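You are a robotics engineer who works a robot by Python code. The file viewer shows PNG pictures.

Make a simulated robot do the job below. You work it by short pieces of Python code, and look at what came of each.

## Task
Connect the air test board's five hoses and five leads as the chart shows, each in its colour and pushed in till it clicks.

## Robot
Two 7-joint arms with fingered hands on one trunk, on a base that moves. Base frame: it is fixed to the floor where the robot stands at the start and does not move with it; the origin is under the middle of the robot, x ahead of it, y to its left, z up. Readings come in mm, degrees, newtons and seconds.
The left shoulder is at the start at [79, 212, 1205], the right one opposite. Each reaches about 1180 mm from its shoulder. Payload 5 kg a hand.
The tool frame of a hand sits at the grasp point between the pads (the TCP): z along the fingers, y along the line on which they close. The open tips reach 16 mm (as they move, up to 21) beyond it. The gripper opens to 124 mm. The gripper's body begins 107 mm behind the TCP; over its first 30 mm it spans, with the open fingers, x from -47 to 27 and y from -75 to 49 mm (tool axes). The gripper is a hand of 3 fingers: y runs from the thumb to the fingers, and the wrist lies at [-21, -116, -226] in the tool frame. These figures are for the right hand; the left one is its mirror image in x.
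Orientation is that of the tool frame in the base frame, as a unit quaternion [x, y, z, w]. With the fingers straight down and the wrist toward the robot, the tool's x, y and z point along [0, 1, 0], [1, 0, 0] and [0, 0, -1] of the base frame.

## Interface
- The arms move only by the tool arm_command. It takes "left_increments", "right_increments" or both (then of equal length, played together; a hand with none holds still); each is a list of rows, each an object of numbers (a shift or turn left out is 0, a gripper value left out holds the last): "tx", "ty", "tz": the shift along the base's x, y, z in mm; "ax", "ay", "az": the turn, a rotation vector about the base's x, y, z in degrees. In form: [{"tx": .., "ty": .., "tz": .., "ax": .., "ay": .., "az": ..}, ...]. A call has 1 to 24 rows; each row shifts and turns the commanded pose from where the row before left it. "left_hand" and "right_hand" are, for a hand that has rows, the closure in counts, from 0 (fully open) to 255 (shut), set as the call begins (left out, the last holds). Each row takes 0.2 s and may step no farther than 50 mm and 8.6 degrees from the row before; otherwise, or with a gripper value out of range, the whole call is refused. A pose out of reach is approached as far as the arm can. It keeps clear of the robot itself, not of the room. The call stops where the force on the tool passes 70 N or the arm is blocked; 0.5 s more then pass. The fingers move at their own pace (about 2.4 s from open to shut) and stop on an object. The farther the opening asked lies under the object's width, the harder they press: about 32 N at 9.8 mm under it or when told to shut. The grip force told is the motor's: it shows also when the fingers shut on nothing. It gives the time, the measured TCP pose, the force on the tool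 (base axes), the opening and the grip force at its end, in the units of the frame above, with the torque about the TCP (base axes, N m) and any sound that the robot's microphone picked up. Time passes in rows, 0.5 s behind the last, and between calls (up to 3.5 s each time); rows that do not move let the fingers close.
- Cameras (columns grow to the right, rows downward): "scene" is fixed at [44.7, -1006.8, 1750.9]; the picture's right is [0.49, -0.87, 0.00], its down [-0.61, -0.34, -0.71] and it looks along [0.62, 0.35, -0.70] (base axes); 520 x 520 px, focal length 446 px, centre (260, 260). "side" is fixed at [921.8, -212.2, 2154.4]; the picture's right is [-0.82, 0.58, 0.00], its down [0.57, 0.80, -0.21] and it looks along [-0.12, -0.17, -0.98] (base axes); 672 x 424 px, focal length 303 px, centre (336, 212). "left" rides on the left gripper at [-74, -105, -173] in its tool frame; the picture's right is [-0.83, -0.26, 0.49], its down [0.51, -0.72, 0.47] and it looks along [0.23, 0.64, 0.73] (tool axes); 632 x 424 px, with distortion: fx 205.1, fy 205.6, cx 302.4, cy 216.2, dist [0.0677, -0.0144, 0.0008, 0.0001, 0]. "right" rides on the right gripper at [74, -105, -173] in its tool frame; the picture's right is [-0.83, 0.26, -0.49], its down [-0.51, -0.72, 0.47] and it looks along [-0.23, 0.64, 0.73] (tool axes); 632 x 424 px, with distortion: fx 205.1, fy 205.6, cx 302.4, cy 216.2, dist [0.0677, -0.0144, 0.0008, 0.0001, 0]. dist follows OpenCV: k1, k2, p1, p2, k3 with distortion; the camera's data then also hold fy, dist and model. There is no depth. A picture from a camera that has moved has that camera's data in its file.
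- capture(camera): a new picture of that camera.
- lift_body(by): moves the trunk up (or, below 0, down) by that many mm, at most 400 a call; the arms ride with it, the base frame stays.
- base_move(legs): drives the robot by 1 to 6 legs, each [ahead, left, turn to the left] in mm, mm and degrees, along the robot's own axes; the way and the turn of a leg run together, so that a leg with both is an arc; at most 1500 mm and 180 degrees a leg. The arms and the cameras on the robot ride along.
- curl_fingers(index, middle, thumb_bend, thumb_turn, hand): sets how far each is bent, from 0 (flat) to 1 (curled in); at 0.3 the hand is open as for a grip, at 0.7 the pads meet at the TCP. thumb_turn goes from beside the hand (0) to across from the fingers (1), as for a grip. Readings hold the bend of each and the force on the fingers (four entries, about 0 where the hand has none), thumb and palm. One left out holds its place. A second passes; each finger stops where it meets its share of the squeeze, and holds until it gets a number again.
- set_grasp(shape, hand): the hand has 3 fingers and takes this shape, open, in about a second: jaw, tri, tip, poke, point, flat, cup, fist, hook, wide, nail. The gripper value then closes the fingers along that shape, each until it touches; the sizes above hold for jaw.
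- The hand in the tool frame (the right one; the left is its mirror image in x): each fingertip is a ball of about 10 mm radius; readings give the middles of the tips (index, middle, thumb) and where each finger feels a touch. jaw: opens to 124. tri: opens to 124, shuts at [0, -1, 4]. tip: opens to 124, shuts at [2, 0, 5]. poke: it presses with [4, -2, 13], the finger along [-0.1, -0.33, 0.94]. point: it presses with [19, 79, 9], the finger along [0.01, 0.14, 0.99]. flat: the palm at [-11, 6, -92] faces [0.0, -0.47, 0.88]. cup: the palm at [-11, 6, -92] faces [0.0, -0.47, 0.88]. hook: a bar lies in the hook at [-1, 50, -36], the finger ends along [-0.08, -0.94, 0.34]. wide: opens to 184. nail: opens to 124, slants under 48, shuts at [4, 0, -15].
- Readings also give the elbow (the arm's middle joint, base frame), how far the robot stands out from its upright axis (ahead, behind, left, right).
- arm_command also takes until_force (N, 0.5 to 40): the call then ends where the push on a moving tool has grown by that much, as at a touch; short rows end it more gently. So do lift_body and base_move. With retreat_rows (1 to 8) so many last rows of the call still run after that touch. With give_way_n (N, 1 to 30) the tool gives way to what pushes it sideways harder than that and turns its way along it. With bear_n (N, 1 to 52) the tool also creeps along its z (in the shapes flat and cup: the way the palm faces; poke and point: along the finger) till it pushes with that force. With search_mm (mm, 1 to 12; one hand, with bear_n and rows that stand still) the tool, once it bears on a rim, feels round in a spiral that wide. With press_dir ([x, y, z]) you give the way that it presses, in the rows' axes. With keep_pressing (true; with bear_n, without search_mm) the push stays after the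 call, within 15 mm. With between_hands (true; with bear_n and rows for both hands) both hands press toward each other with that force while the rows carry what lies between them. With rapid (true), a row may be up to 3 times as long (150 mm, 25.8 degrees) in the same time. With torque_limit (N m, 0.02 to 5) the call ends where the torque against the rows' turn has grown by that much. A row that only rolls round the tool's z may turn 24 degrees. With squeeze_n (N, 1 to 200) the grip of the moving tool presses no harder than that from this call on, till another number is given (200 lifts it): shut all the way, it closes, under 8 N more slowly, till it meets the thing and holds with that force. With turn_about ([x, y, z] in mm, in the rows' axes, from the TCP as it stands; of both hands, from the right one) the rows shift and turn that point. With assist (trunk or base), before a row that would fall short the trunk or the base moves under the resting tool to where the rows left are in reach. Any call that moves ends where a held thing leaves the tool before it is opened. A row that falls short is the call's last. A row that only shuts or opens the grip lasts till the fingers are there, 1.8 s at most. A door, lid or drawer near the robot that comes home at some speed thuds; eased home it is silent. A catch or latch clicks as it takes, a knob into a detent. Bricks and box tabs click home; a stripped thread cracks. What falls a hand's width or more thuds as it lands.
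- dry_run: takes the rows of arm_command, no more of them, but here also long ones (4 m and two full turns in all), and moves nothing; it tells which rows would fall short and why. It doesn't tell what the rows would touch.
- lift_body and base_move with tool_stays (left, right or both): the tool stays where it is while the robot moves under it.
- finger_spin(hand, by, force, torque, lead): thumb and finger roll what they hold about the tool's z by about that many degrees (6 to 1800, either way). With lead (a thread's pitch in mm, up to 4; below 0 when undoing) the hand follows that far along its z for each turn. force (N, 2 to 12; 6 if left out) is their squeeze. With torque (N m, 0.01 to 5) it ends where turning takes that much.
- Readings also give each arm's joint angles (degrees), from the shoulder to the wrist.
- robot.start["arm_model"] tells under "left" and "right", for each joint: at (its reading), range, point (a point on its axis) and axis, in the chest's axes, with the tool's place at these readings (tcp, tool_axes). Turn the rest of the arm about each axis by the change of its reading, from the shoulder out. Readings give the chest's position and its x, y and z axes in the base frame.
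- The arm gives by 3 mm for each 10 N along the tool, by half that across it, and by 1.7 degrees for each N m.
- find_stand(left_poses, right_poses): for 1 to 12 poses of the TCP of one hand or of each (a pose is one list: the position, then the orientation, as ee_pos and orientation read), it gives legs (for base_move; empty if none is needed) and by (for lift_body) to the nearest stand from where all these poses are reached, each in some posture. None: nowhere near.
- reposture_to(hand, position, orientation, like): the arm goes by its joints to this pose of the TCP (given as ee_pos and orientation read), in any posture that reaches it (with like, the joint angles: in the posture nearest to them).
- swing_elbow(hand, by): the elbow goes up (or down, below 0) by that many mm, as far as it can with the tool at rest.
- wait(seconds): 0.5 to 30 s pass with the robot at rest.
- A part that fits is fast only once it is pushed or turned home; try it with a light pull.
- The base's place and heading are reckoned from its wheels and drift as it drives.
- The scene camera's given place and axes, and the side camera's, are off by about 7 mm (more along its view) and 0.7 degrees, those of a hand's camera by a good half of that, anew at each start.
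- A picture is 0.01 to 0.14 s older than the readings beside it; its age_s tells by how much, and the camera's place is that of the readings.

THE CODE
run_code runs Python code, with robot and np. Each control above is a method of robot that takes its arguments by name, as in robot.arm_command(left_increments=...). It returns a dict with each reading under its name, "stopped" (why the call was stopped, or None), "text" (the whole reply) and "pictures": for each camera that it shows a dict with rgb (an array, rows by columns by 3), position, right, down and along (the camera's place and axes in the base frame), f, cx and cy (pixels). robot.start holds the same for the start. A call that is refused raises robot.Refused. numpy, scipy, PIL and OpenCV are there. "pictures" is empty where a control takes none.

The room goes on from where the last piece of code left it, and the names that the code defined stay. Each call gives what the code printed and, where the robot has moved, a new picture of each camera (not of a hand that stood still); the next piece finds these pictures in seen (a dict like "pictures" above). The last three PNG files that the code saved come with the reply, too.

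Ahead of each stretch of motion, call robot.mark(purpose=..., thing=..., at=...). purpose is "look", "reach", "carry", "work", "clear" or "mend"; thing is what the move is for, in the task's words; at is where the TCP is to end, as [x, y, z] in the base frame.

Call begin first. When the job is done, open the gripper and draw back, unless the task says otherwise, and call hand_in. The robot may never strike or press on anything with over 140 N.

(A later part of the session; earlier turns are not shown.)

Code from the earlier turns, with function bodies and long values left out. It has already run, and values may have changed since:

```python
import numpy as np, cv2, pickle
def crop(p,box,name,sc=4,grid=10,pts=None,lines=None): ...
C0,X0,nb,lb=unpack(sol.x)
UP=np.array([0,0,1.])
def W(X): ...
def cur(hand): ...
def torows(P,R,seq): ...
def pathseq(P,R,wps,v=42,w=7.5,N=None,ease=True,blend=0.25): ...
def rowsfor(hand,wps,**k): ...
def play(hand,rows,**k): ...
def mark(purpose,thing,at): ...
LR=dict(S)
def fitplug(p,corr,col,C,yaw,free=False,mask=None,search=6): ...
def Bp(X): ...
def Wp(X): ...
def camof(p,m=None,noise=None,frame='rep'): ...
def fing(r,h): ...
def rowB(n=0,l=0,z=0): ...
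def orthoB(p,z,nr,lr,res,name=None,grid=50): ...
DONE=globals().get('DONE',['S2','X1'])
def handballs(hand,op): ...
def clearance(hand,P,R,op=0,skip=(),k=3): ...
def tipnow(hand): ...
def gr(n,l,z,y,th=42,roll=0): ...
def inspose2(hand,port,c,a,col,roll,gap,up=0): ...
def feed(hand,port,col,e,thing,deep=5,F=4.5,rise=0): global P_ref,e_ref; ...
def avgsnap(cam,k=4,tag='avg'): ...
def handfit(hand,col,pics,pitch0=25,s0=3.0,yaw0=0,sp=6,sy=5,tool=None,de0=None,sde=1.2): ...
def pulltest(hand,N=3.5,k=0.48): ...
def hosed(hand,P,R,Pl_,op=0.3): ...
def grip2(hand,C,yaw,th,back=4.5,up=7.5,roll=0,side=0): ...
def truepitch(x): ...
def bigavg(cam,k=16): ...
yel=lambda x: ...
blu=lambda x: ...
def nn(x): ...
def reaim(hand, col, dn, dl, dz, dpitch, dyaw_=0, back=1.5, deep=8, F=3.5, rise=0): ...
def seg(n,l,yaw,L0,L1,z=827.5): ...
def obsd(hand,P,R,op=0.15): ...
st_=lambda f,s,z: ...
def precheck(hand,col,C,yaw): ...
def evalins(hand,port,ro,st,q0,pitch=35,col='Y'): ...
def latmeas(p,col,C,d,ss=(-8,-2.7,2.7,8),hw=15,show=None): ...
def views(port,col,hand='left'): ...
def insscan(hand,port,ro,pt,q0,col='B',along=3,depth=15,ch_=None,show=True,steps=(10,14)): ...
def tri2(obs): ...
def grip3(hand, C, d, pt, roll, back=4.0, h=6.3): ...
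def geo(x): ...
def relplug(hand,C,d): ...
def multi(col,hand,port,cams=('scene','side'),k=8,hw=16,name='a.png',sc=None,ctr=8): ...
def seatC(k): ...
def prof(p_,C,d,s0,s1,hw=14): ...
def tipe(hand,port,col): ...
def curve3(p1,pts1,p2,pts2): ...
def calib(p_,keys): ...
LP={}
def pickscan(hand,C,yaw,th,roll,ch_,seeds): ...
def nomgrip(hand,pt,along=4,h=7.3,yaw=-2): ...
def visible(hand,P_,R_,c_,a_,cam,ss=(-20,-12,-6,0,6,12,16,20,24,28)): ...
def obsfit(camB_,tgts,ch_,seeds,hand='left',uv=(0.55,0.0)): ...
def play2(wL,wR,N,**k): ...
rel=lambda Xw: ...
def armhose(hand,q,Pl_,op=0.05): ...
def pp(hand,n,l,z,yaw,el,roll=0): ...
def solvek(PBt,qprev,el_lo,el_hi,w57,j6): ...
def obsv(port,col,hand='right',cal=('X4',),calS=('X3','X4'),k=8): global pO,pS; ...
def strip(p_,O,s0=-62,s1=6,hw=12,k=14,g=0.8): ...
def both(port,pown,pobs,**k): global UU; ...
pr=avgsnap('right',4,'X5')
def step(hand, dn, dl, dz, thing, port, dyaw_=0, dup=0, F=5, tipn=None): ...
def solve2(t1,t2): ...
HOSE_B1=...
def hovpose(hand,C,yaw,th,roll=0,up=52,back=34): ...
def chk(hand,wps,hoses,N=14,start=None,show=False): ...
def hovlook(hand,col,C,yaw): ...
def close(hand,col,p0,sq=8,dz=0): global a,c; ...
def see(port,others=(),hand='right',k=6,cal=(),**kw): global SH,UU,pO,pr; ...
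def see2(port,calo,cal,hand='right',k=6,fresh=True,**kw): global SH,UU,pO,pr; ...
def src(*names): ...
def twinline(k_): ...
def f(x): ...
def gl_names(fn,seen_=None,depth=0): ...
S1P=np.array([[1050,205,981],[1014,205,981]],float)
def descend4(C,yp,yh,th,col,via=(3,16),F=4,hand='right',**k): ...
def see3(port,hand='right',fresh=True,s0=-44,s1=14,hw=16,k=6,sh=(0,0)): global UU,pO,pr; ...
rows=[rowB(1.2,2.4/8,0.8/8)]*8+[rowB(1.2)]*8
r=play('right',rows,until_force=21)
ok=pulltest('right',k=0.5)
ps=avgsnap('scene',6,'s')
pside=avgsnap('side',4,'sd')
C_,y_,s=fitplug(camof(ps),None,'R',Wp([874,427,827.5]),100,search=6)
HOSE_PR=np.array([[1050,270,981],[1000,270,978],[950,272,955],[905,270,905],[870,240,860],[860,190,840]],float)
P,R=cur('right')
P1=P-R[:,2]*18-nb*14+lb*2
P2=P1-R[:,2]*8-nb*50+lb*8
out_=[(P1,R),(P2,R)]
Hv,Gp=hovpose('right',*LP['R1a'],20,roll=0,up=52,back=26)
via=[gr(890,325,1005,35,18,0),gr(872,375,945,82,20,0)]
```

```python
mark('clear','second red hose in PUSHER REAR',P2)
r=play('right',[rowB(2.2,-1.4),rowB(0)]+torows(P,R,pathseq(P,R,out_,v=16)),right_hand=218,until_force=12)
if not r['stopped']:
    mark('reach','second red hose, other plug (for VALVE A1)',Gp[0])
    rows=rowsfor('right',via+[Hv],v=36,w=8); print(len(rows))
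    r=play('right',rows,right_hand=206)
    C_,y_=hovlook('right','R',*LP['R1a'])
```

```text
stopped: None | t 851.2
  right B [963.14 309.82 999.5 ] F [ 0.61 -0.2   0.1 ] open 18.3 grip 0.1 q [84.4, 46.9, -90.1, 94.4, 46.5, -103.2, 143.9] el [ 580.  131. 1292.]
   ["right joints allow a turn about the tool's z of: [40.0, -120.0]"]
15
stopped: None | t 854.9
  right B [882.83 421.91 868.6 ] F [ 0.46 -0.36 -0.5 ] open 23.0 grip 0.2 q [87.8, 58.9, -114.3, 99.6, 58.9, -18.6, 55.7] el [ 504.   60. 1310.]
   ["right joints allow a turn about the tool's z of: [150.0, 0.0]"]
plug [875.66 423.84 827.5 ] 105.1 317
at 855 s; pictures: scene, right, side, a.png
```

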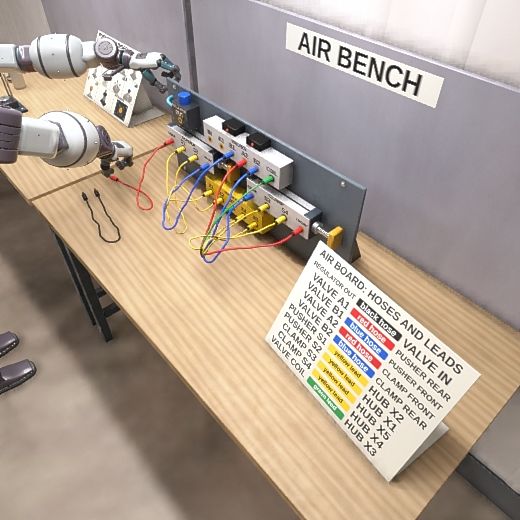

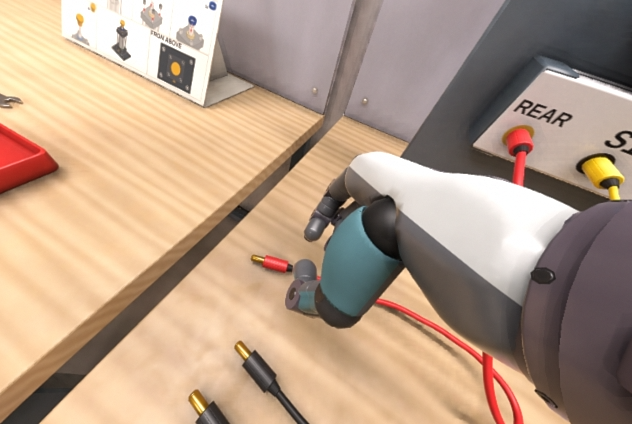

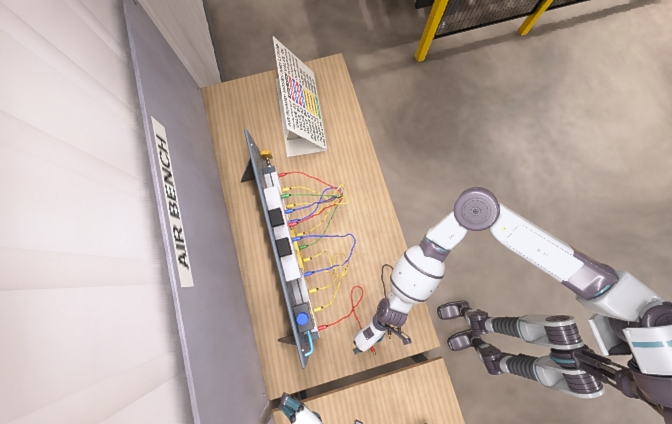

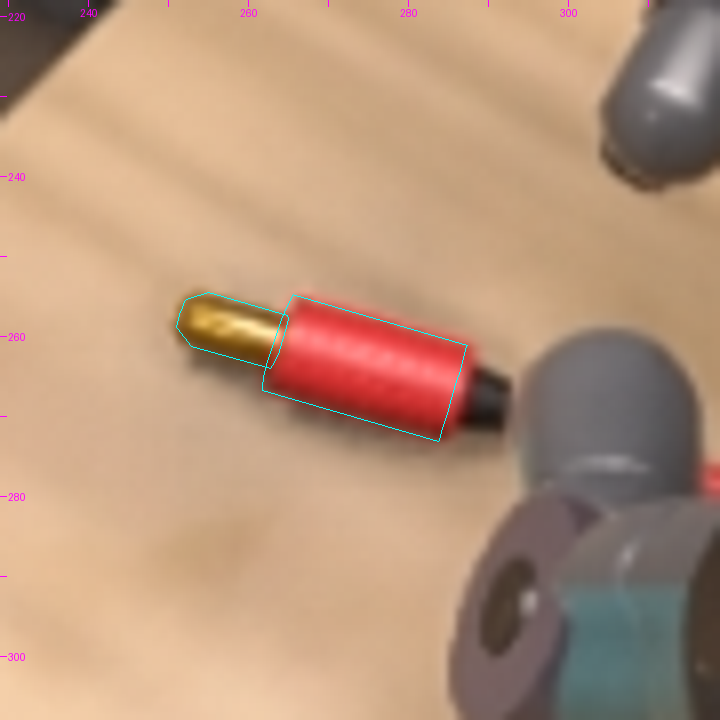

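```python
C,y2,res=descend4(C_,y_,y_-3,20,'R',via=(6,16),back=4.8,up=5.2,roll=0)
if 2.5<res[0]<8.5 and abs(res[1])<3.2 and res[2]<7.8:
    r=play('right',[dict(tz=0),dict(tz=0)],right_hand=255,squeeze_n=8); fing(r,'right')
    p=avgsnap('right',2,'shut'); c,a=handfit('right','R',[p],pitch0=20,s0=3.2,yaw0=-3,sp=1.5,sy=2,de0=5.3)
    for ro in (-10,-16,-22):
        P_,R_=inspose2('right','A1',c,a,'R',ro,-15); print(ro,clearance('right',P_,R_,0,skip=('A1',),k=3),clearance('right',P_,R_,0.45,skip=('A1',),k=2),hosed('right',P_,R_,HOSE_B1,0.1))
    Pi,Ri=inspose2('right','A1',c,a,'R',-16,20,up=-1); P,R=cur('right')
    wps=[(P+UP*28+W([-4,-4,0]),R),pp('right',845,385,950,90,12,0),pp('right',815,270,1055,60,14,-4),pp('right',845,115,1105,28,12,-10)]
    w2=[pp('right',945,12,1090,6,4,-15),(Pi,Ri)]
    o=chk('right',wps+w2,[HOSE_PR,HOSE_B1],N=20,show=True)
```

```text
stopped: None | t 857.8
  right B [880.7  449.23 817.2 ] F [0.5  0.94 1.7 ] open 23.0 grip 0.0 q [80.0, 55.4, -109.6, 96.6, 48.8, -18.4, 63.3] el [ 515.   80. 1264.]
   ["right joints allow a turn about the tool's z of: [150.0, -20.0]"]
  off [ 0.26  1.17 -0.12] tips [[900.1, 426.2, 832.6], [881.1, 391.1, 866.4], [857.0, 414.1, 833.3]] ff [0.0, 0.1, 0.1, 0.0, 0.1, 0.0]
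  plug [875.6 425.  827.5] 106.4 balls: behind 5.5 left -1.4 up 5.5
stopped: None | t 859.5
  right B [880.4  449.44 816.7 ] F [-0.41  0.81 -0.3 ] open 8.3 grip 8.4 q [79.9, 55.4, -109.5, 96.6, 48.7, -18.4, 63.3] el [ 515.   80. 1264.]
   ['left_mean force: [0.32, 0.13, -0.09]', 'right_mean force: [0.15, 0.0, 0.04]', 'right_touch: [[4.0, 6.2, -12.2], -, [2.8, -7.8, -12.4]]', "right joints allow a turn about the tool's z of: [150.0, -20.0]"]
  tips [[6.2, 12.3, -15.2], [-12.0, -4.5, -66.2], [2.7, -16.3, -16.7]] ff [5.3, 0.0, 0.0, 0.0, 5.7, 0.1] bend [0.74, 0.98, 0.5, 1.0] mom [0.01 0.   0.  ]
in hand: centre [ 7.01 -2.7  -9.68] pitch 21.0 yaw -5.6 along 4.7 dy -0.25 h 4.9 (prior 5.3) score 251
-10 [(5.2, 'valves', 'thumb'), (6.0, 'B1', 'index'), (26.4, 'sol', 'index')] [(2.8, 'B1', 'index'), (4.9, 'valves', 'thumb')] (10, 'index')
-16 [(5.2, 'valves', 'thumb'), (9.4, 'B1', 'index'), (25.1, 'sol', 'index')] [(4.9, 'valves', 'thumb'), (6.9, 'B1', 'index')] (13, 'index')
-22 [(5.2, 'valves', 'thumb'), (12.9, 'B1', 'index'), (24.1, 'sol', 'index')] [(4.9, 'valves', 'thumb'), (11.0, 'B1', 'index')] (17, 'index')
  worst ((40, 'valves', 'thumb'), array([ 998.,  -10., 1072.]), array([ 83.,  60., -84.,  83.,  27., -91., 126.]), np.float64(0.0), array([ 495.,   33., 1303.]))
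  end ((40, 'valves', 'thumb'), array([ 998.,  -10., 1072.]), array([ 83.,  60., -84.,  83.,  27., -91., 126.]), np.float64(0.0), array([ 495.,   33., 1303.])) max err 0.0
  hoses [(71, 'palm'), (26, 'index')] margin 16 camarm (-93, 54) every row is in reach
    (95, 'table', 'palm') [872. 415. 851.] [  82.   59. -109.  101.   50.  -20.   64.] [ 498.   38. 1284.] [(75, 'palm'), (219, 'fore0')]
    (124, 'table', 'palm') [864. 406. 883.] [  82.   63. -106.  105.   49.  -22.   69.] [ 471.   20. 1291.] [(71, 'palm'), (230, 'fore0')]
    (143, 'pusher', 'palm') [855. 396. 914.] [  80.   67. -103.  109.   48.  -23.   75.] [ 444.    5. 1297.] [(76, 'palm'), (239, 'wrist')]
    (152, 'pusher', 'palm') [847. 384. 944.] [ 79.  70. -99. 112.  45. -25.  83.] [ 416.   -9. 1303.] [(86, 'middle'), (239, 'palm')]
    (155, 'pusher', 'index') [840. 364. 969.] [ 77.  74. -95. 116.  39. -28.  92.] [ 387.  -21. 1310.] [(91, 'index'), (230, 'palm')]
    (161, 'pusher', 'index') [833. 341. 990.] [ 75.  78. -92. 120.  34. -32. 100.] [ 362.  -30. 1318.] [(101, 'index'), (223, 'palm')]
    (173, 'pusher', 'index') [ 827.  317. 1012.] [ 75.  81. -90. 123.  30. -36. 107.] [ 339.  -36. 1327.] [(118, 'index'), (226, 'middle')]
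    (182, 'reg', 'index') [ 821.  294. 1033.] [ 75.  83. -89. 126.  27. -40. 114.] [ 318.  -41. 1337.] [(135, 'index'), (232, 'index')]
    (191, 'reg', 'index') [ 818.  269. 1052.] [ 75.  86. -88. 128.  25. -45. 119.] [ 302.  -44. 1345.] [(155, 'index'), (217, 'index')]
    (194, 'reg', 'index') [ 821.  241. 1064.] [ 76.  87. -87. 128.  24. -50. 123.] [ 294.  -46. 1350.] [(174, 'index'), (208, 'index')]
    (194, 'reg', 'index') [ 826.  212. 1074.] [ 76.  87. -86. 128.  24. -55. 126.] [ 292.  -46. 1352.] [(184, 'index'), (199, 'index')]
    (194, 'reg', 'index') [ 832.  183. 1083.] [ 77.  87. -86. 127.  23. -60. 128.] [ 292.  -46. 1353.] [(199, 'thumb'), (189, 'index')]
    (196, 'reg', 'index') [ 837.  154. 1092.] [ 77.  87. -85. 126.  23. -65. 131.] [ 294.  -46. 1353.] [(213, 'thumb'), (184, 'index')]
    (188, 'valves', 'index') [ 845.  125. 1101.] [ 78.  86. -85. 124.  24. -70. 132.] [ 301.  -45. 1352.] [(221, 'thumb'), (171, 'index')]
    (173, 'valves', 'index') [ 863.   97. 1102.] [ 79.  83. -84. 120.  24. -75. 133.] [ 323.  -41. 1345.] [(224, 'thumb'), (150, 'index')]
    (150, 'valves', 'index') [ 887.   71. 1099.] [ 79.  79. -84. 114.  25. -80. 132.] [ 354.  -34. 1336.] [(218, 'thumb'), (113, 'index')]
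    (128, 'valves', 'index') [ 912.   46. 1095.] [ 80.  75. -83. 108.  26. -85. 132.] [ 385.  -24. 1328.] [(227, 'thumb'), (93, 'index')]
    (104, 'valves', 'index') [ 938.   22. 1091.] [ 81.  71. -83. 101.  26. -88. 131.] [ 418.  -10. 1320.] [(235, 'thumb'), (71, 'index')]
    (75, 'valves', 'index') [ 967.    3. 1082.] [ 82.  66. -84.  92.  26. -90. 129.] [ 456.    8. 1311.] [(241, 'thumb'), (40, 'index')]
    (40, 'valves', 'thumb') [ 998.  -10. 1072.] [ 83.  60. -84.  83.  27. -91. 126.] [ 495.   33. 1303.] [(224, 'fore0'), (26, 'index')]
at 860 s; pictures: scene, right, side, a.png, fit.png
```

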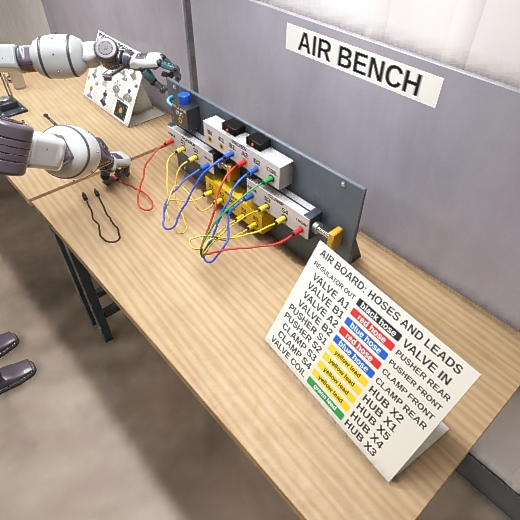

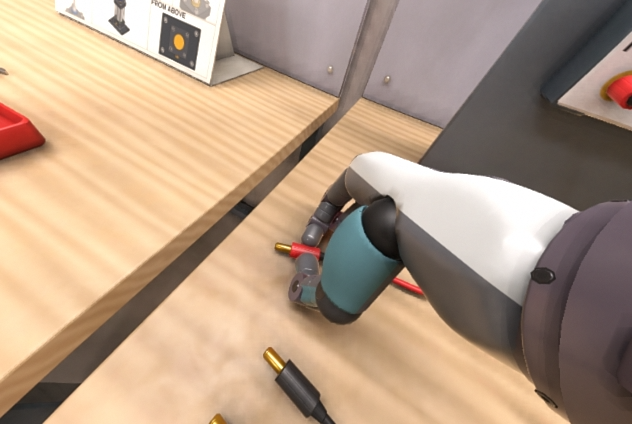

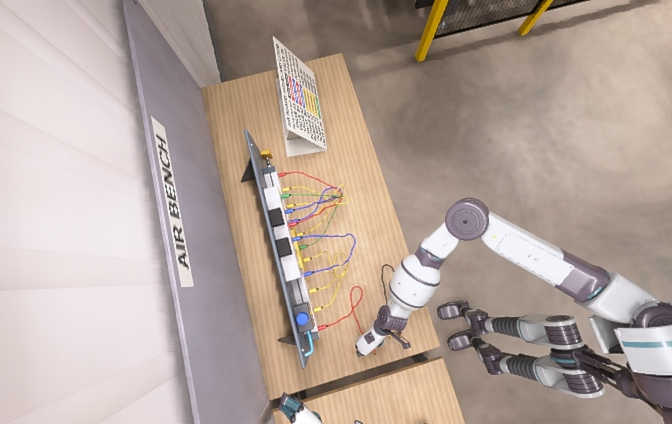

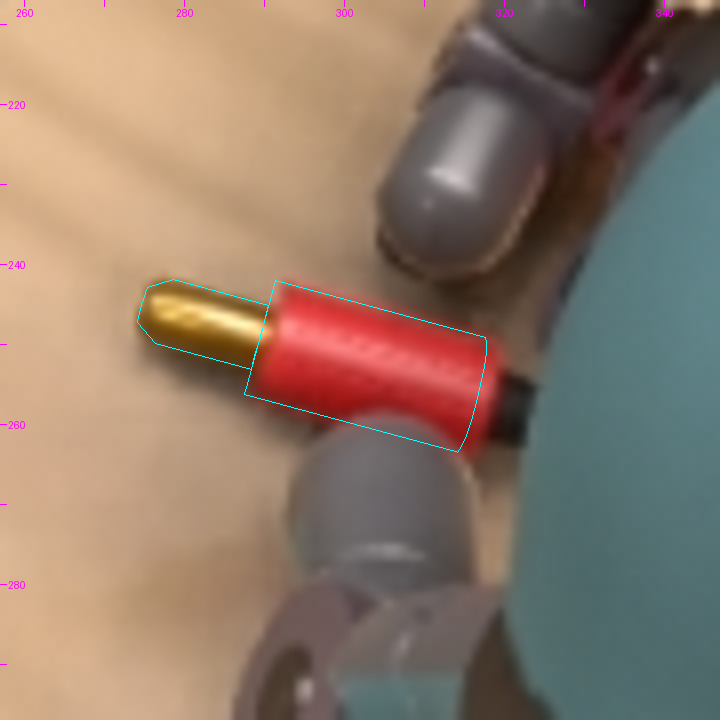

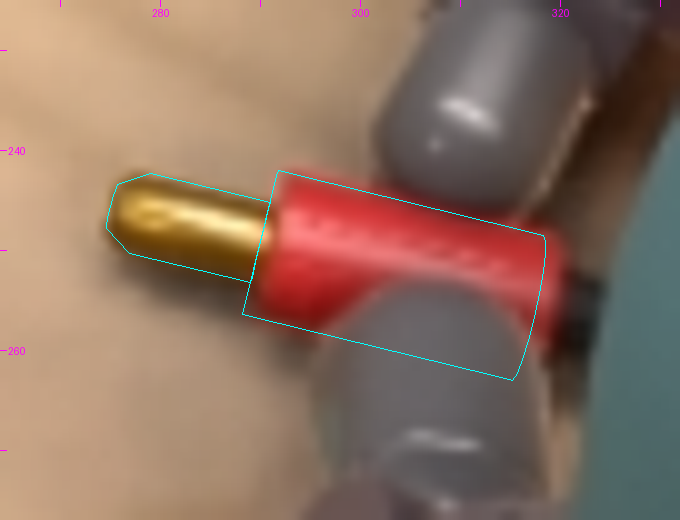

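```python
mark('carry','second red hose, other plug to VALVE A1',Pi)
wps=[(P+UP*28+W([-4,-4,0]),R),pp('right',850,385,950,90,12,0),pp('right',835,270,1055,60,14,-4),pp('right',855,115,1105,28,12,-10)]
rows=rowsfor('right',wps,v=27,w=7); print(len(rows))
r=play('right',rows,squeeze_n=200,right_hand=255); fing(r,'right')
p=avgsnap('right',3,'mid'); c,a=handfit('right','R',[p],pitch0=19,s0=2.5,yaw0=-3,sp=4,de0=5.0,sde=1.5)
ps=avgsnap('scene',3,'s'); crop(ps,(100,110,260,250),'b.png',6)
```

```text
19
stopped: None | t 863.9
  right B [ 856.95  142.11 1104.3 ] F [ 0.55  0.53 -0.3 ] open 4.1 grip 31.7 q [75.1, 84.8, -80.7, 122.4, 23.5, -71.6, 132.6] el [ 311.  -19. 1347.]
   ['right_touch: [[3.5, 4.8, -8.7], -, [4.9, -7.0, -10.1]]', "right joints allow a turn about the tool's z of: [60.0, -360.0]"]
  tips [[6.9, 11.7, -13.5], [-12.1, -3.1, -72.0], [3.6, -15.4, -17.1]] ff [29.1, 0.1, 0.0, 0.1, 26.4, 0.0] bend [0.74, 1.0, 0.5, 1.0] mom [ 0.04 -0.03  0.01]
in hand: centre [ 7.07 -2.3  -8.94] pitch 19.5 yaw -3.2 along 3.8 dy -0.23 h 5.4 (prior 5.0) score 423
at 864 s; pictures: scene, right, side, fit.png, b.png
```

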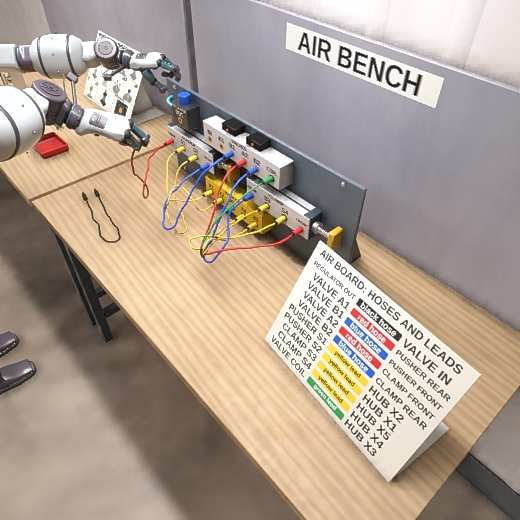

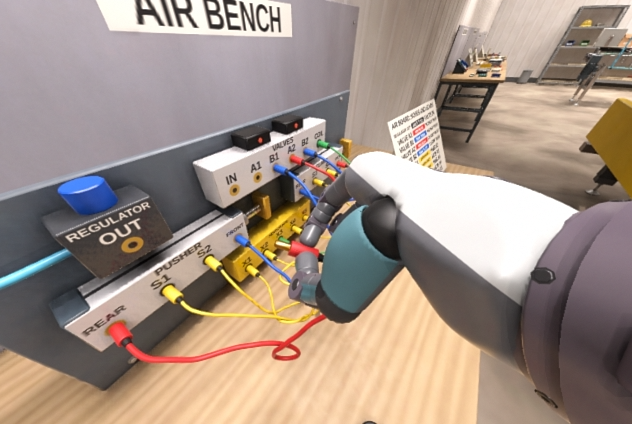

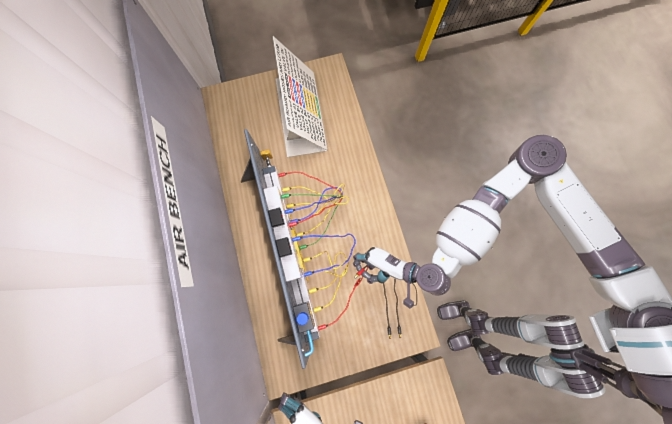

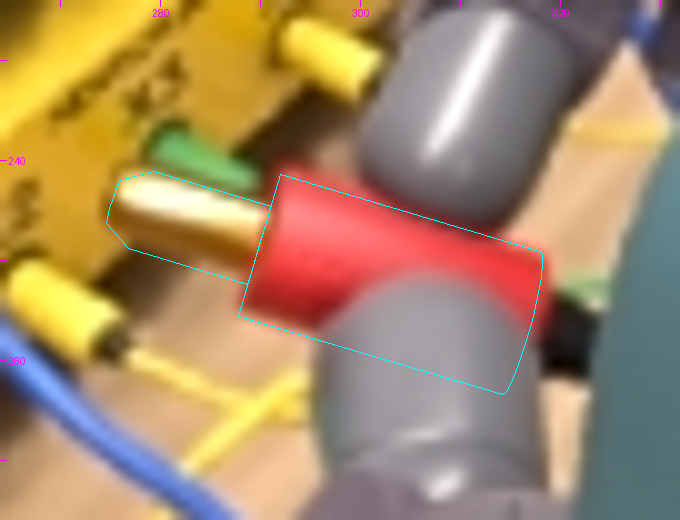

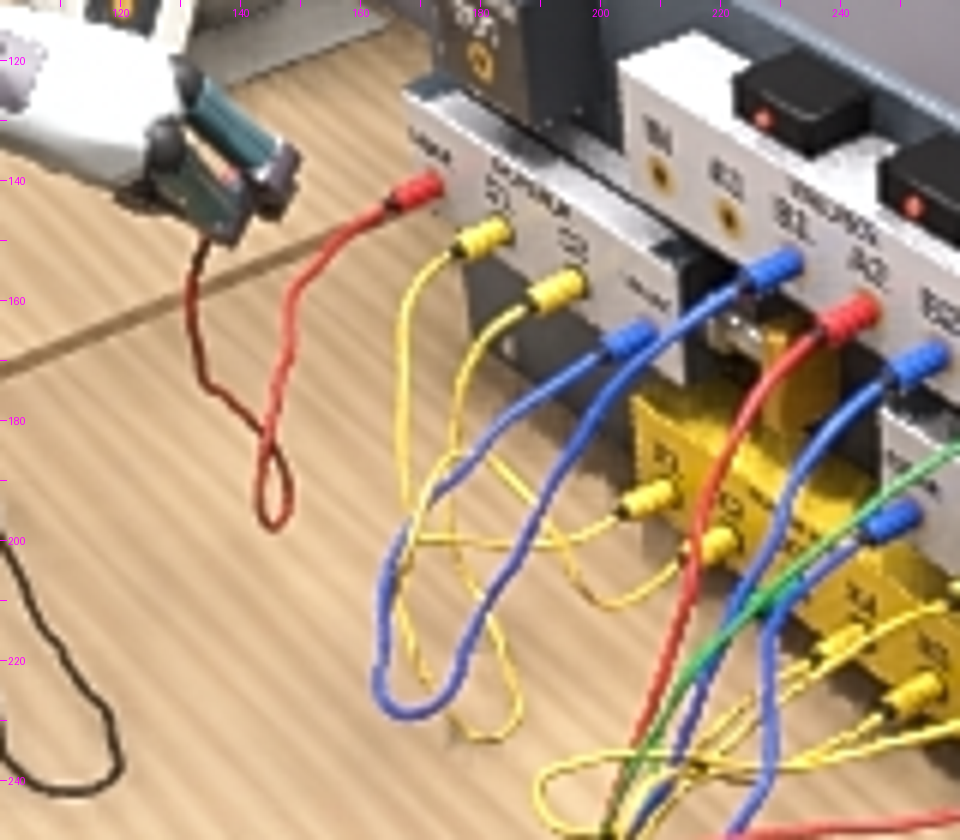

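```python
Pi,Ri=inspose2('right','A1',c,a,'R',-16,20,up=-2)
w2=[pp('right',945,12,1088,6,4,-15),(Pi,Ri)]
o=chk('right',w2+[inspose2('right','A1',c,a,'R',-16,-15)],[HOSE_B1],N=8)
r=play('right',rowsfor('right',w2,v=24,w=6)); fing(r,'right')
see3('A1',k=10)
for p_ in (pr,pO): print(p_['cam'],np.round(latmeas(p_,'B',seatC('B1'),nb)[3],1))
c,a=handfit('right','R',[pr],pitch0=18,s0=2,yaw0=-2,sp=5,de0=5.3); print(tipe('right','A1','R'))
```

```text
worst ((7, 'valves', 'thumb'), array([1033.,  -10., 1072.]), array([ 81.,  56., -80.,  76.,  26., -89., 121.]), np.float64(0.0), array([ 519.,   51., 1292.]))
  end ((7, 'valves', 'thumb'), array([1033.,  -10., 1072.]), array([ 81.,  56., -80.,  76.,  26., -89., 121.]), np.float64(0.0), array([ 519.,   51., 1292.])) max err 0.0
  hoses [(16, 'index')] margin 24 camarm (-97, 46) every row is in reach
stopped: None | t 866.4
  right B [ 999.78   18.34 1073.9 ] F [-0.6   0.73 -0.8 ] open 4.2 grip 32.0 q [83.1, 59.7, -84.4, 81.9, 28.0, -91.5, 122.1] el [ 500.   58. 1309.]
   ['right_touch: [[4.9, 4.7, -9.4], -, [3.4, -7.7, -11.9]]', "right joints allow a turn about the tool's z of: [80.0, -100.0]"]
  tips [[6.9, 11.7, -13.5], [-12.1, -3.1, -72.0], [4.1, -15.2, -16.5]] ff [28.9, 0.1, 0.1, 0.1, 28.4, 0.0] bend [0.74, 1.0, 0.5, 1.0] mom [ 0.01 -0.02 -0.02]
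[[-0.68, 0.73], [-0.07, 1.0]]
right [0.7 0.6 1.  1.3]
left [11.5  3.1  0.3  0.5]
in hand: centre [ 8.19 -2.13 -9.02] pitch 16.9 yaw 0.6 along 4.3 dy -0.42 h 4.9 (prior 5.3) score 419
(array([-18.34,  -0.69,   2.99]), array([-2.82,  1.12]))
at 866 s; pictures: scene, right, side, a.png, fit.png
```

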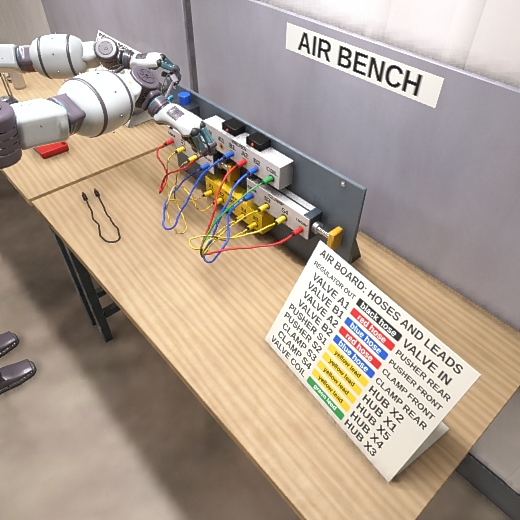

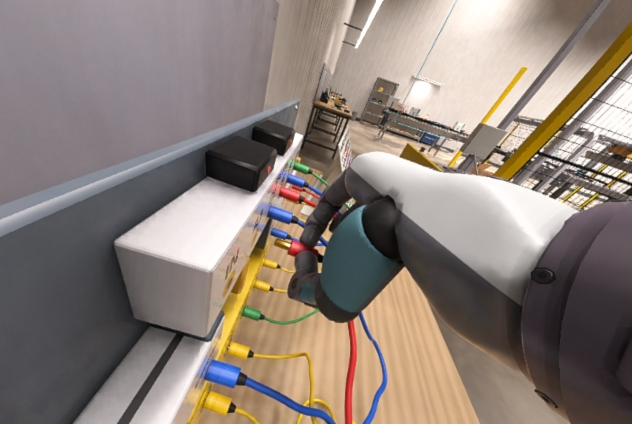

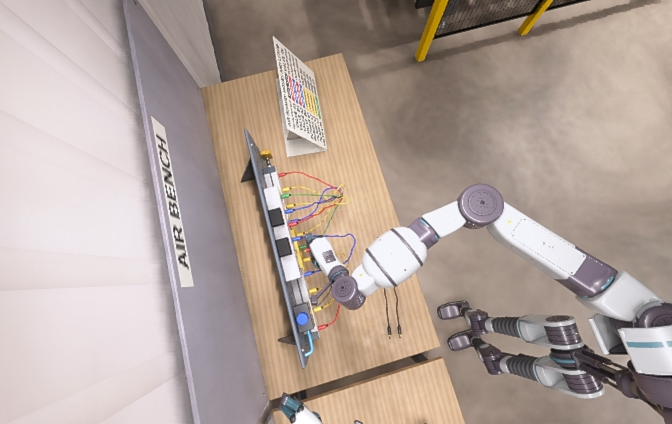

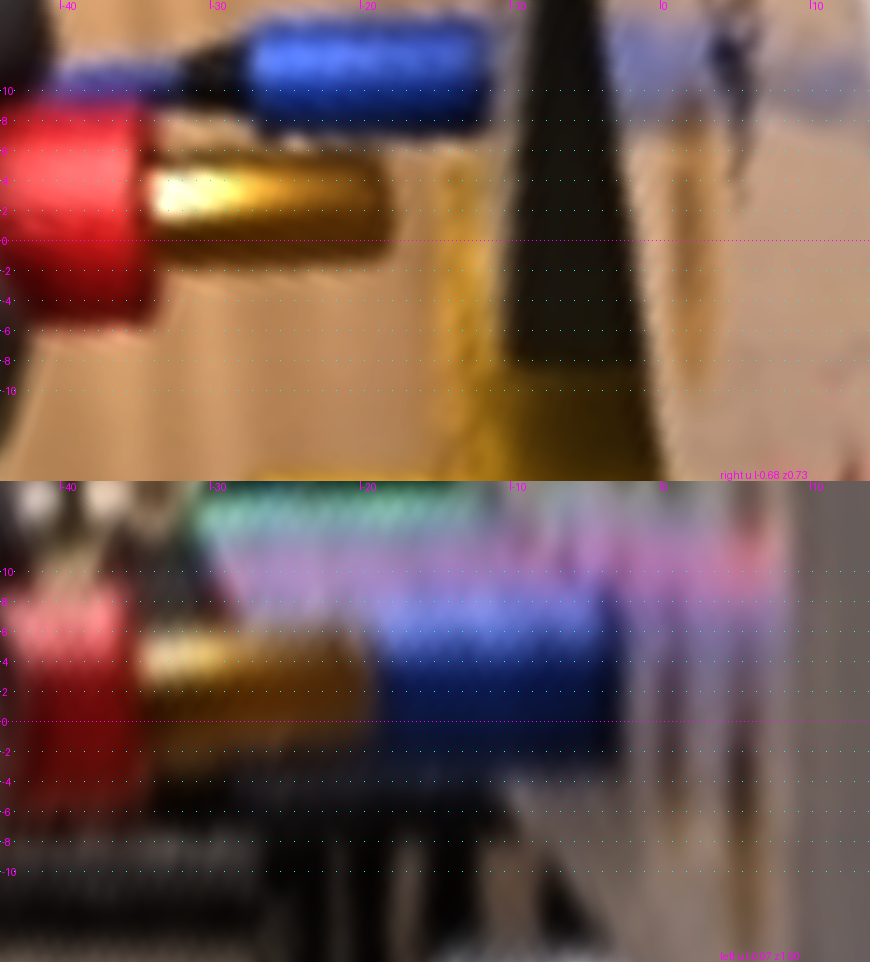

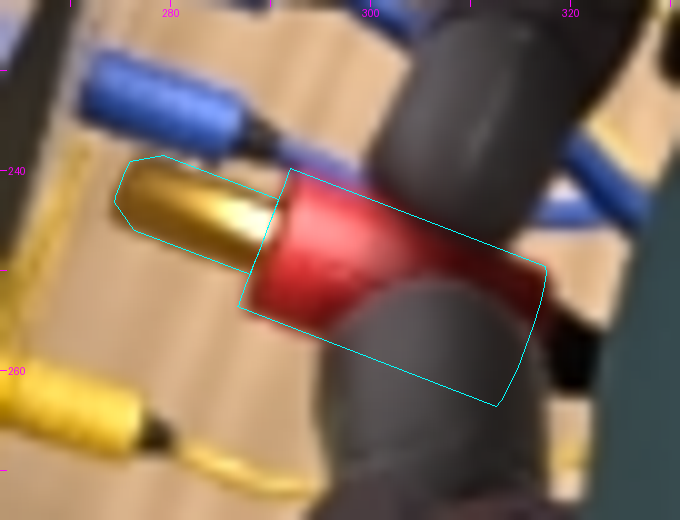

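```python
step('right',14.3,-0.2,-2.8,'second red hose, other plug into VALVE A1','A1',0,-2.5); fing(LR,'right')
see3('A1',k=10)
for p_ in (pr,pO): print(p_['cam'],np.round(latmeas(p_,'B',seatC('B1'),nb)[3],1))
```

```text
stopped: None | t 867.5
  right B [1013.4    17.41 1072.6 ] F [ 0.39  1.22 -0.9 ] open 4.2 grip 32.5 q [85.2, 57.5, -86.1, 78.0, 29.5, -91.4, 119.6] el [ 520.   73. 1310.]
   ['right_touch: [[5.1, 4.5, -10.4], -, [4.5, -7.6, -10.8]]', "right joints allow a turn about the tool's z of: [90.0, -100.0]"]
  moved [13.62 -0.93 -1.3 ] missed by [-0.25 -0.73  0.02]
  tips [[6.9, 11.7, -13.5], [-12.1, -3.1, -72.0], [4.1, -15.2, -16.5]] ff [28.9, 0.0, 0.0, 0.0, 28.4, 0.0] bend [0.74, 1.0, 0.5, 1.0] mom [-0.03 -0.   -0.05]
[[-0.68, 0.73], [-0.07, 1.0]]
right [1.  1.1 1.1 1.2]
left [8.7 5.7 4.4 4.1]
at 867 s; pictures: scene, right, side, a.png
```

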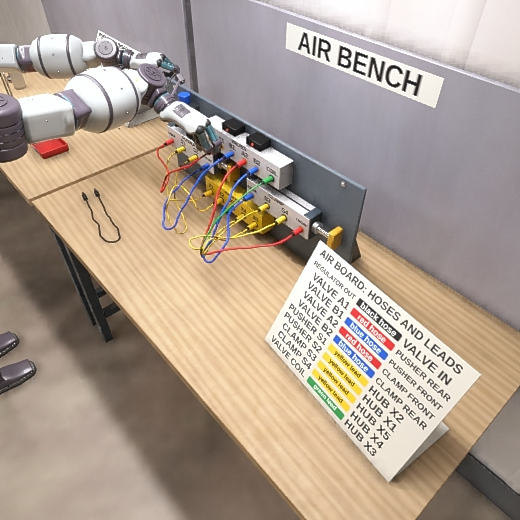

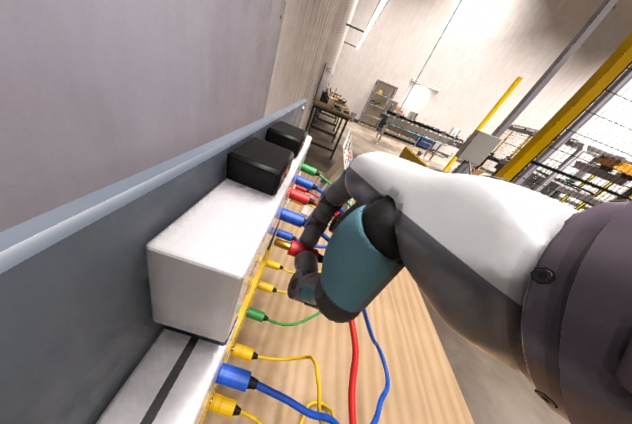

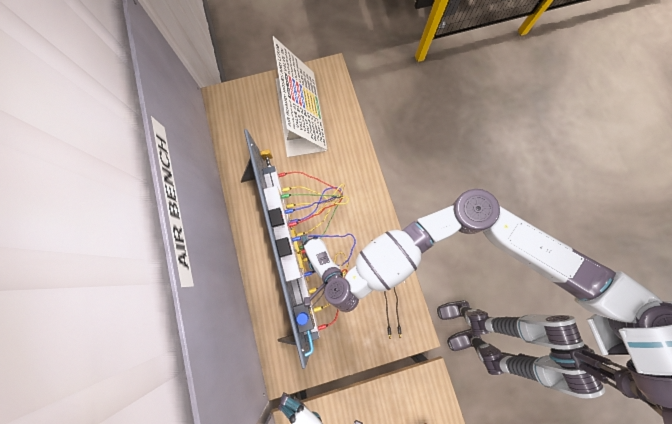

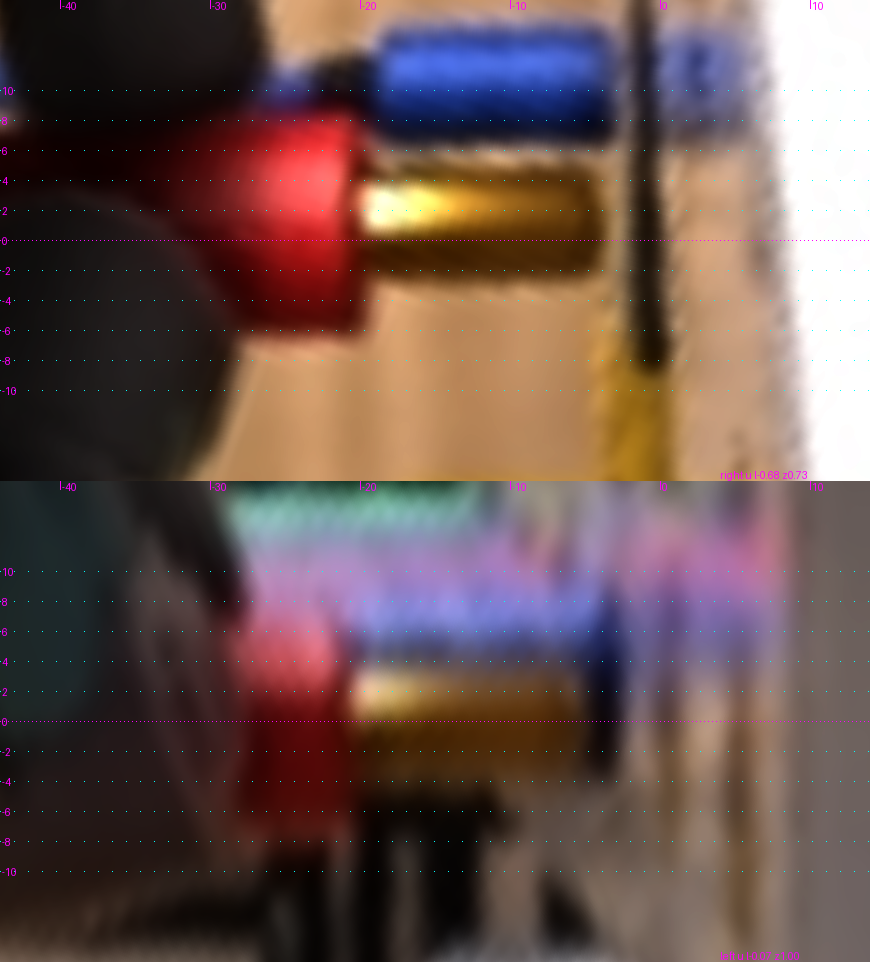

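```python
r=feed('right','A1','R',np.array([-5.3,-1.0,0.3]),'second red hose, other plug into VALVE A1',deep=6.5,F=3.6)
see3('A1',k=8,s0=-50,s1=10)
```

```text
stopped: stopped in row 9 (right hand): the force on the tool changed by as much as was asked; the commanded pose now lies on the row's line, as far along as the tool got | t 870.0
  right B [1023.66   17.99 1071.7 ] F [-0.63  1.37 -1.5 ] open 4.2 grip 32.4 q [85.1, 56.2, -85.8, 75.9, 29.3, -90.7, 118.9] el [ 526.   79. 1308.]
   ['right_touch: [[5.5, 4.9, -9.0], -, [5.1, -8.1, -10.2]]', "right joints allow a turn about the tool's z of: [90.0, -100.0]", "stopped in row 9 (right hand): the force on the tool changed by as much as was asked; the commanded pose now lies on the row's line, as far along as the tool got"]
  tip at [ 4.96 -0.42 -0.6 ]
[[-0.68, 0.74], [-0.07, 1.0]]
at 870 s; pictures: scene, right, side, a.png
```

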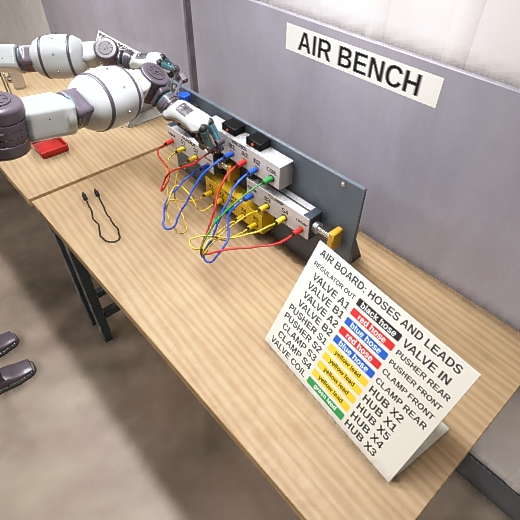

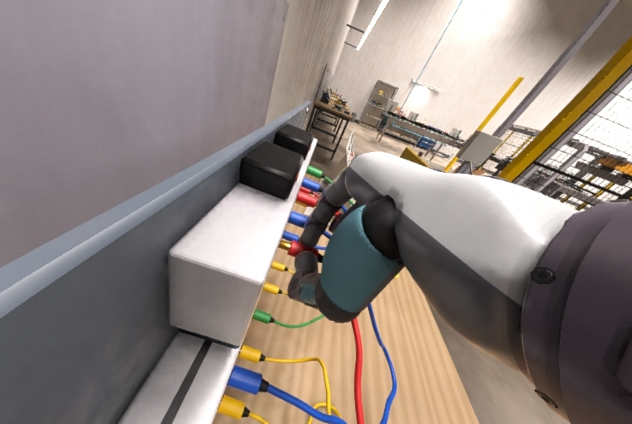

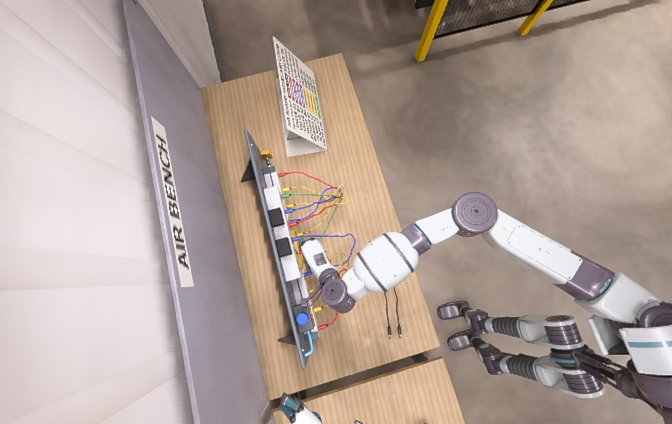

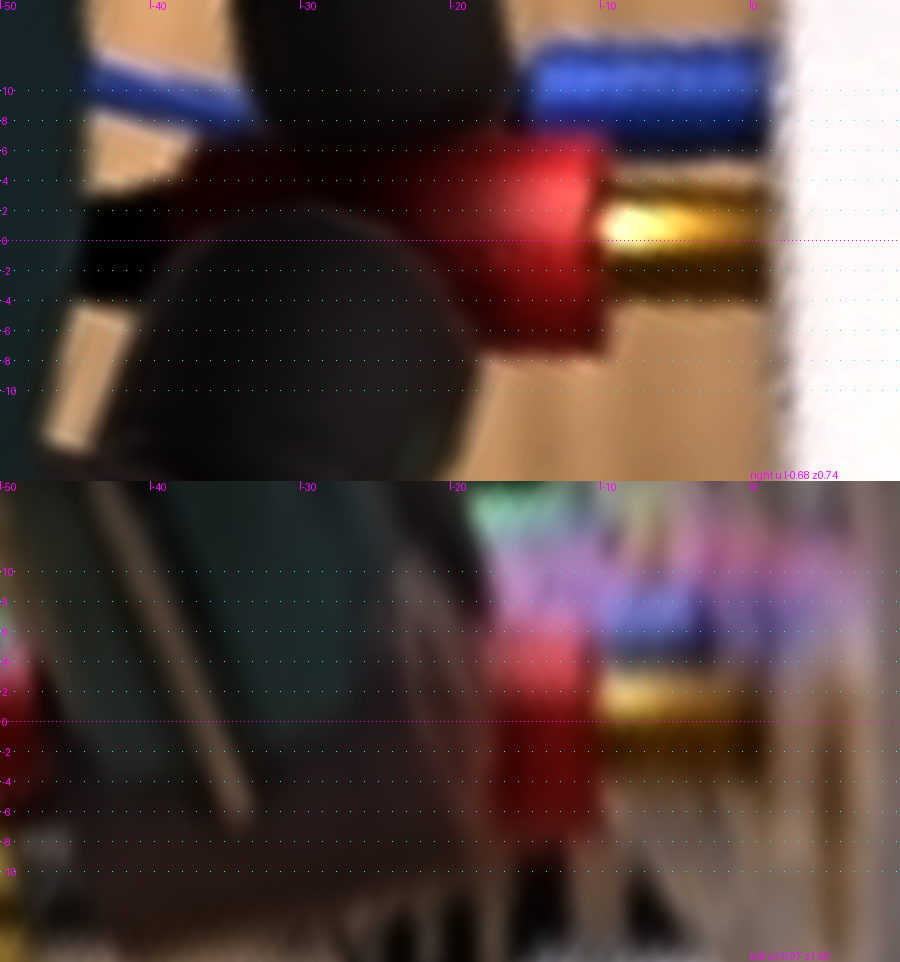

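```python
rows=[rowB(1.2,2.4/8,0.3/8)]*8+[rowB(1.2)]*8
r=play('right',rows,until_force=21); print(tipnow('right'), 'snap' in r['text']); fing(r,'right')
see3('A1',s0=-50,s1=10)
```

```text
stopped: None | t 873.5
  right B [1036.3    18.51 1072.9 ] F [-14.62   0.76  -0.9 ] open 4.1 grip 32.7 q [85.1, 54.2, -85.3, 72.7, 29.0, -90.1, 118.0] el [ 539.   88. 1304.]
   ['right_touch: [[2.1, 5.0, -8.2], -, [1.9, -8.0, -9.7]]', "right joints allow a turn about the tool's z of: [80.0, -100.0]", 'heard: snap']
[17.6  0.1  0.6] True
  tips [[6.1, 12.1, -14.1], [-12.1, -3.1, -72.0], [3.0, -14.9, -17.2]] ff [32.1, 0.1, 0.0, 0.0, 31.4, 0.0] bend [0.74, 1.0, 0.5, 1.0] mom [-0.   -0.13  0.1 ]
[[-0.68, 0.74], [-0.07, 1.0]]
at 873 s; pictures: scene, right, side, a.png
```

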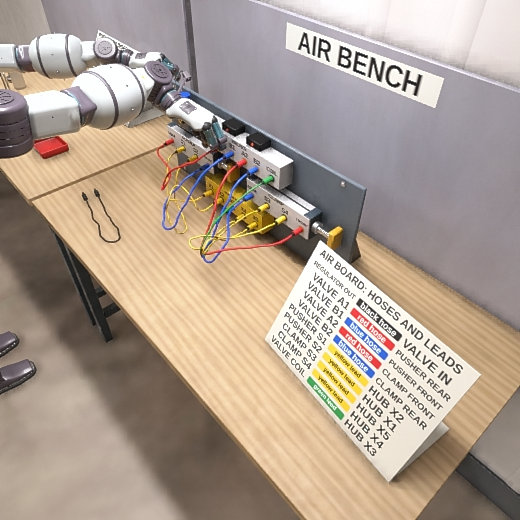

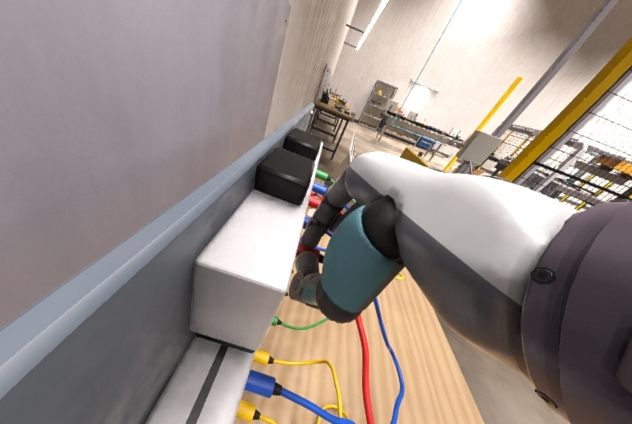

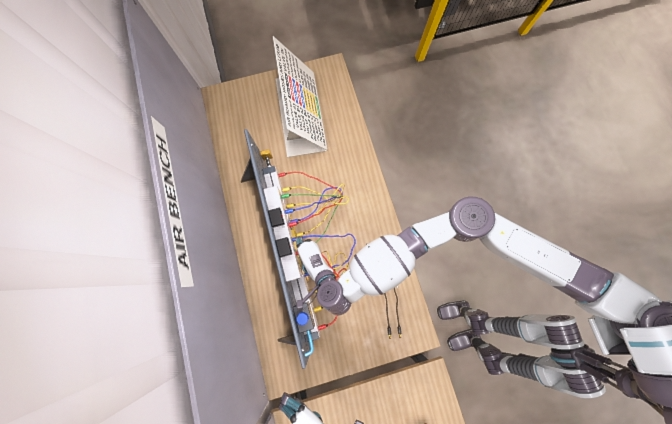

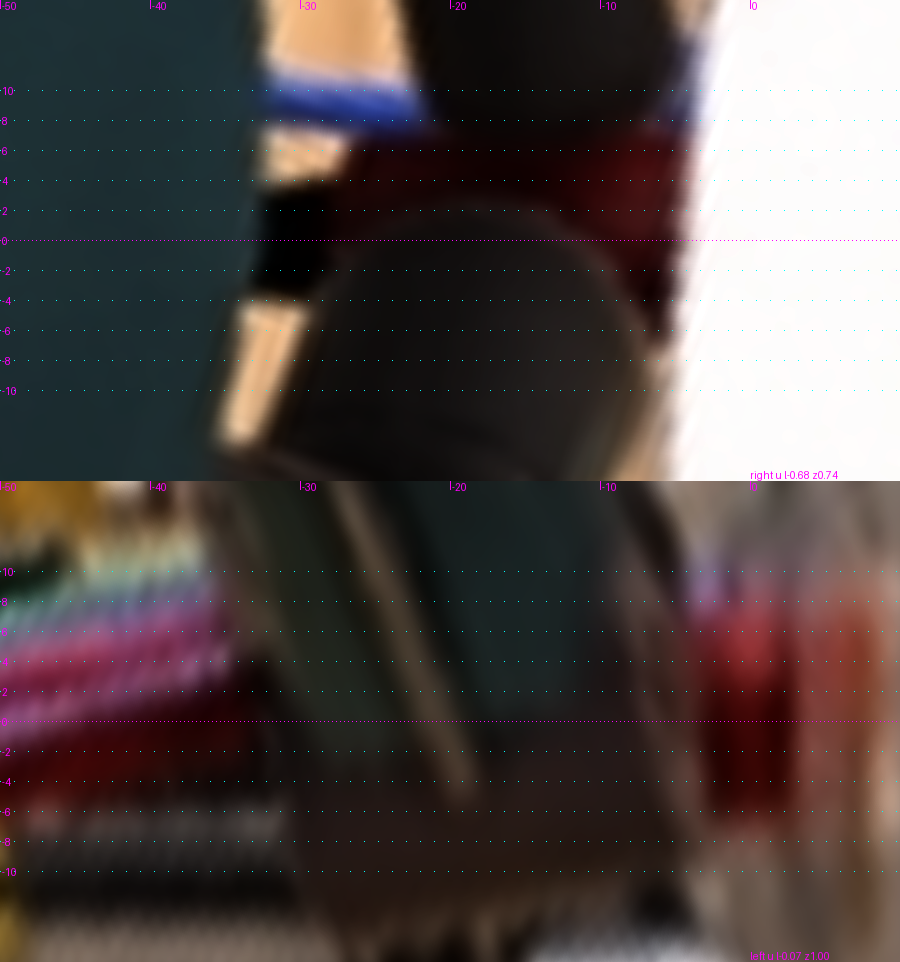

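```python
ok=pulltest('right',k=0.5)
if ok: DONE.append('A1')
ps=avgsnap('scene',6,'s'); pside=avgsnap('side',4,'sd')
for k_ in ('Ka','Kb'):
    C_,y_,s=fitplug(camof(pside),None,'K',*LP[k_],search=5); print(k_,Bp(LP[k_][0]),round(LP[k_][1]),Bp(C_),round(y_),round(s,2))
for k_,tw,sg in (('Ka','Kb',1),('Kb','Ka',-1)):
    for th in (18,26):
        for ro in (0,8,12,16):
            P_,R_=grip2('right',*LP[k_],th,back=4.8,up=6.3,roll=sg*ro)
            nm__,X_,r__=handballs('right',0.45); zlow=[(round(float(z_),1),n_) for z_,n_ in sorted(zip((P_+X_@R_.T)[:,2]-r__,nm__))[:1]]
            print(k_,th,sg*ro,'twin',hosed('right',P_,R_,twinline(tw),0.45)[0]-4,hosed('right',P_,R_,twinline(tw),0.45)[1],zlow)
crop(ps,(100,110,260,250),'b.png',6); crop(pside,(290,230,420,350),'a.png',7)
```

```text
stopped: None | t 875.3
  right B [1035.16   20.11 1073.9 ] F [ 2.92 -4.03  1.3 ] open 4.1 grip 31.5 q [84.9, 54.8, -85.0, 73.8, 28.9, -90.4, 118.2] el [ 535.   87. 1308.]
   ['right_touch: [[4.3, 4.4, -9.5], -, [2.1, -7.6, -10.1]]', "right joints allow a turn about the tool's z of: [90.0, -100.0]"]
  PULL held 2.9190054211170176
Ka [785.63 382.55 827.5 ] 78 [787.12 379.85 827.5 ] 79 0.88
Kb [744.78 391.5  827.5 ] 78 [746.55 388.61 827.5 ] 78 0.85
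Ka 18 0 twin -5 thumb [(824.0, 'thumb')]
Ka 18 8 twin 0 thumb [(821.5, 'index')]
Ka 18 12 twin 3 thumb [(820.2, 'index')]
Ka 18 16 twin 5 thumb [(817.8, 'index')]
Ka 26 0 twin -6 thumb [(823.8, 'thumb')]
Ka 26 8 twin 0 thumb [(821.8, 'index')]
Ka 26 12 twin 2 thumb [(820.5, 'index')]
Ka 26 16 twin 4 thumb [(817.9, 'index')]
Kb 18 0 twin -5 index [(824.0, 'thumb')]
Kb 18 -8 twin 0 index [(821.5, 'thumb')]
Kb 18 -12 twin 2 index [(820.2, 'thumb')]
Kb 18 -16 twin 5 index [(817.7, 'thumb')]
Kb 26 0 twin -5 index [(823.8, 'thumb')]
Kb 26 -8 twin 0 index [(821.2, 'thumb')]
Kb 26 -12 twin 3 index [(820.0, 'thumb')]
Kb 26 -16 twin 5 index [(817.0, 'thumb')]
at 875 s; pictures: scene, side, b.png, a.png
```

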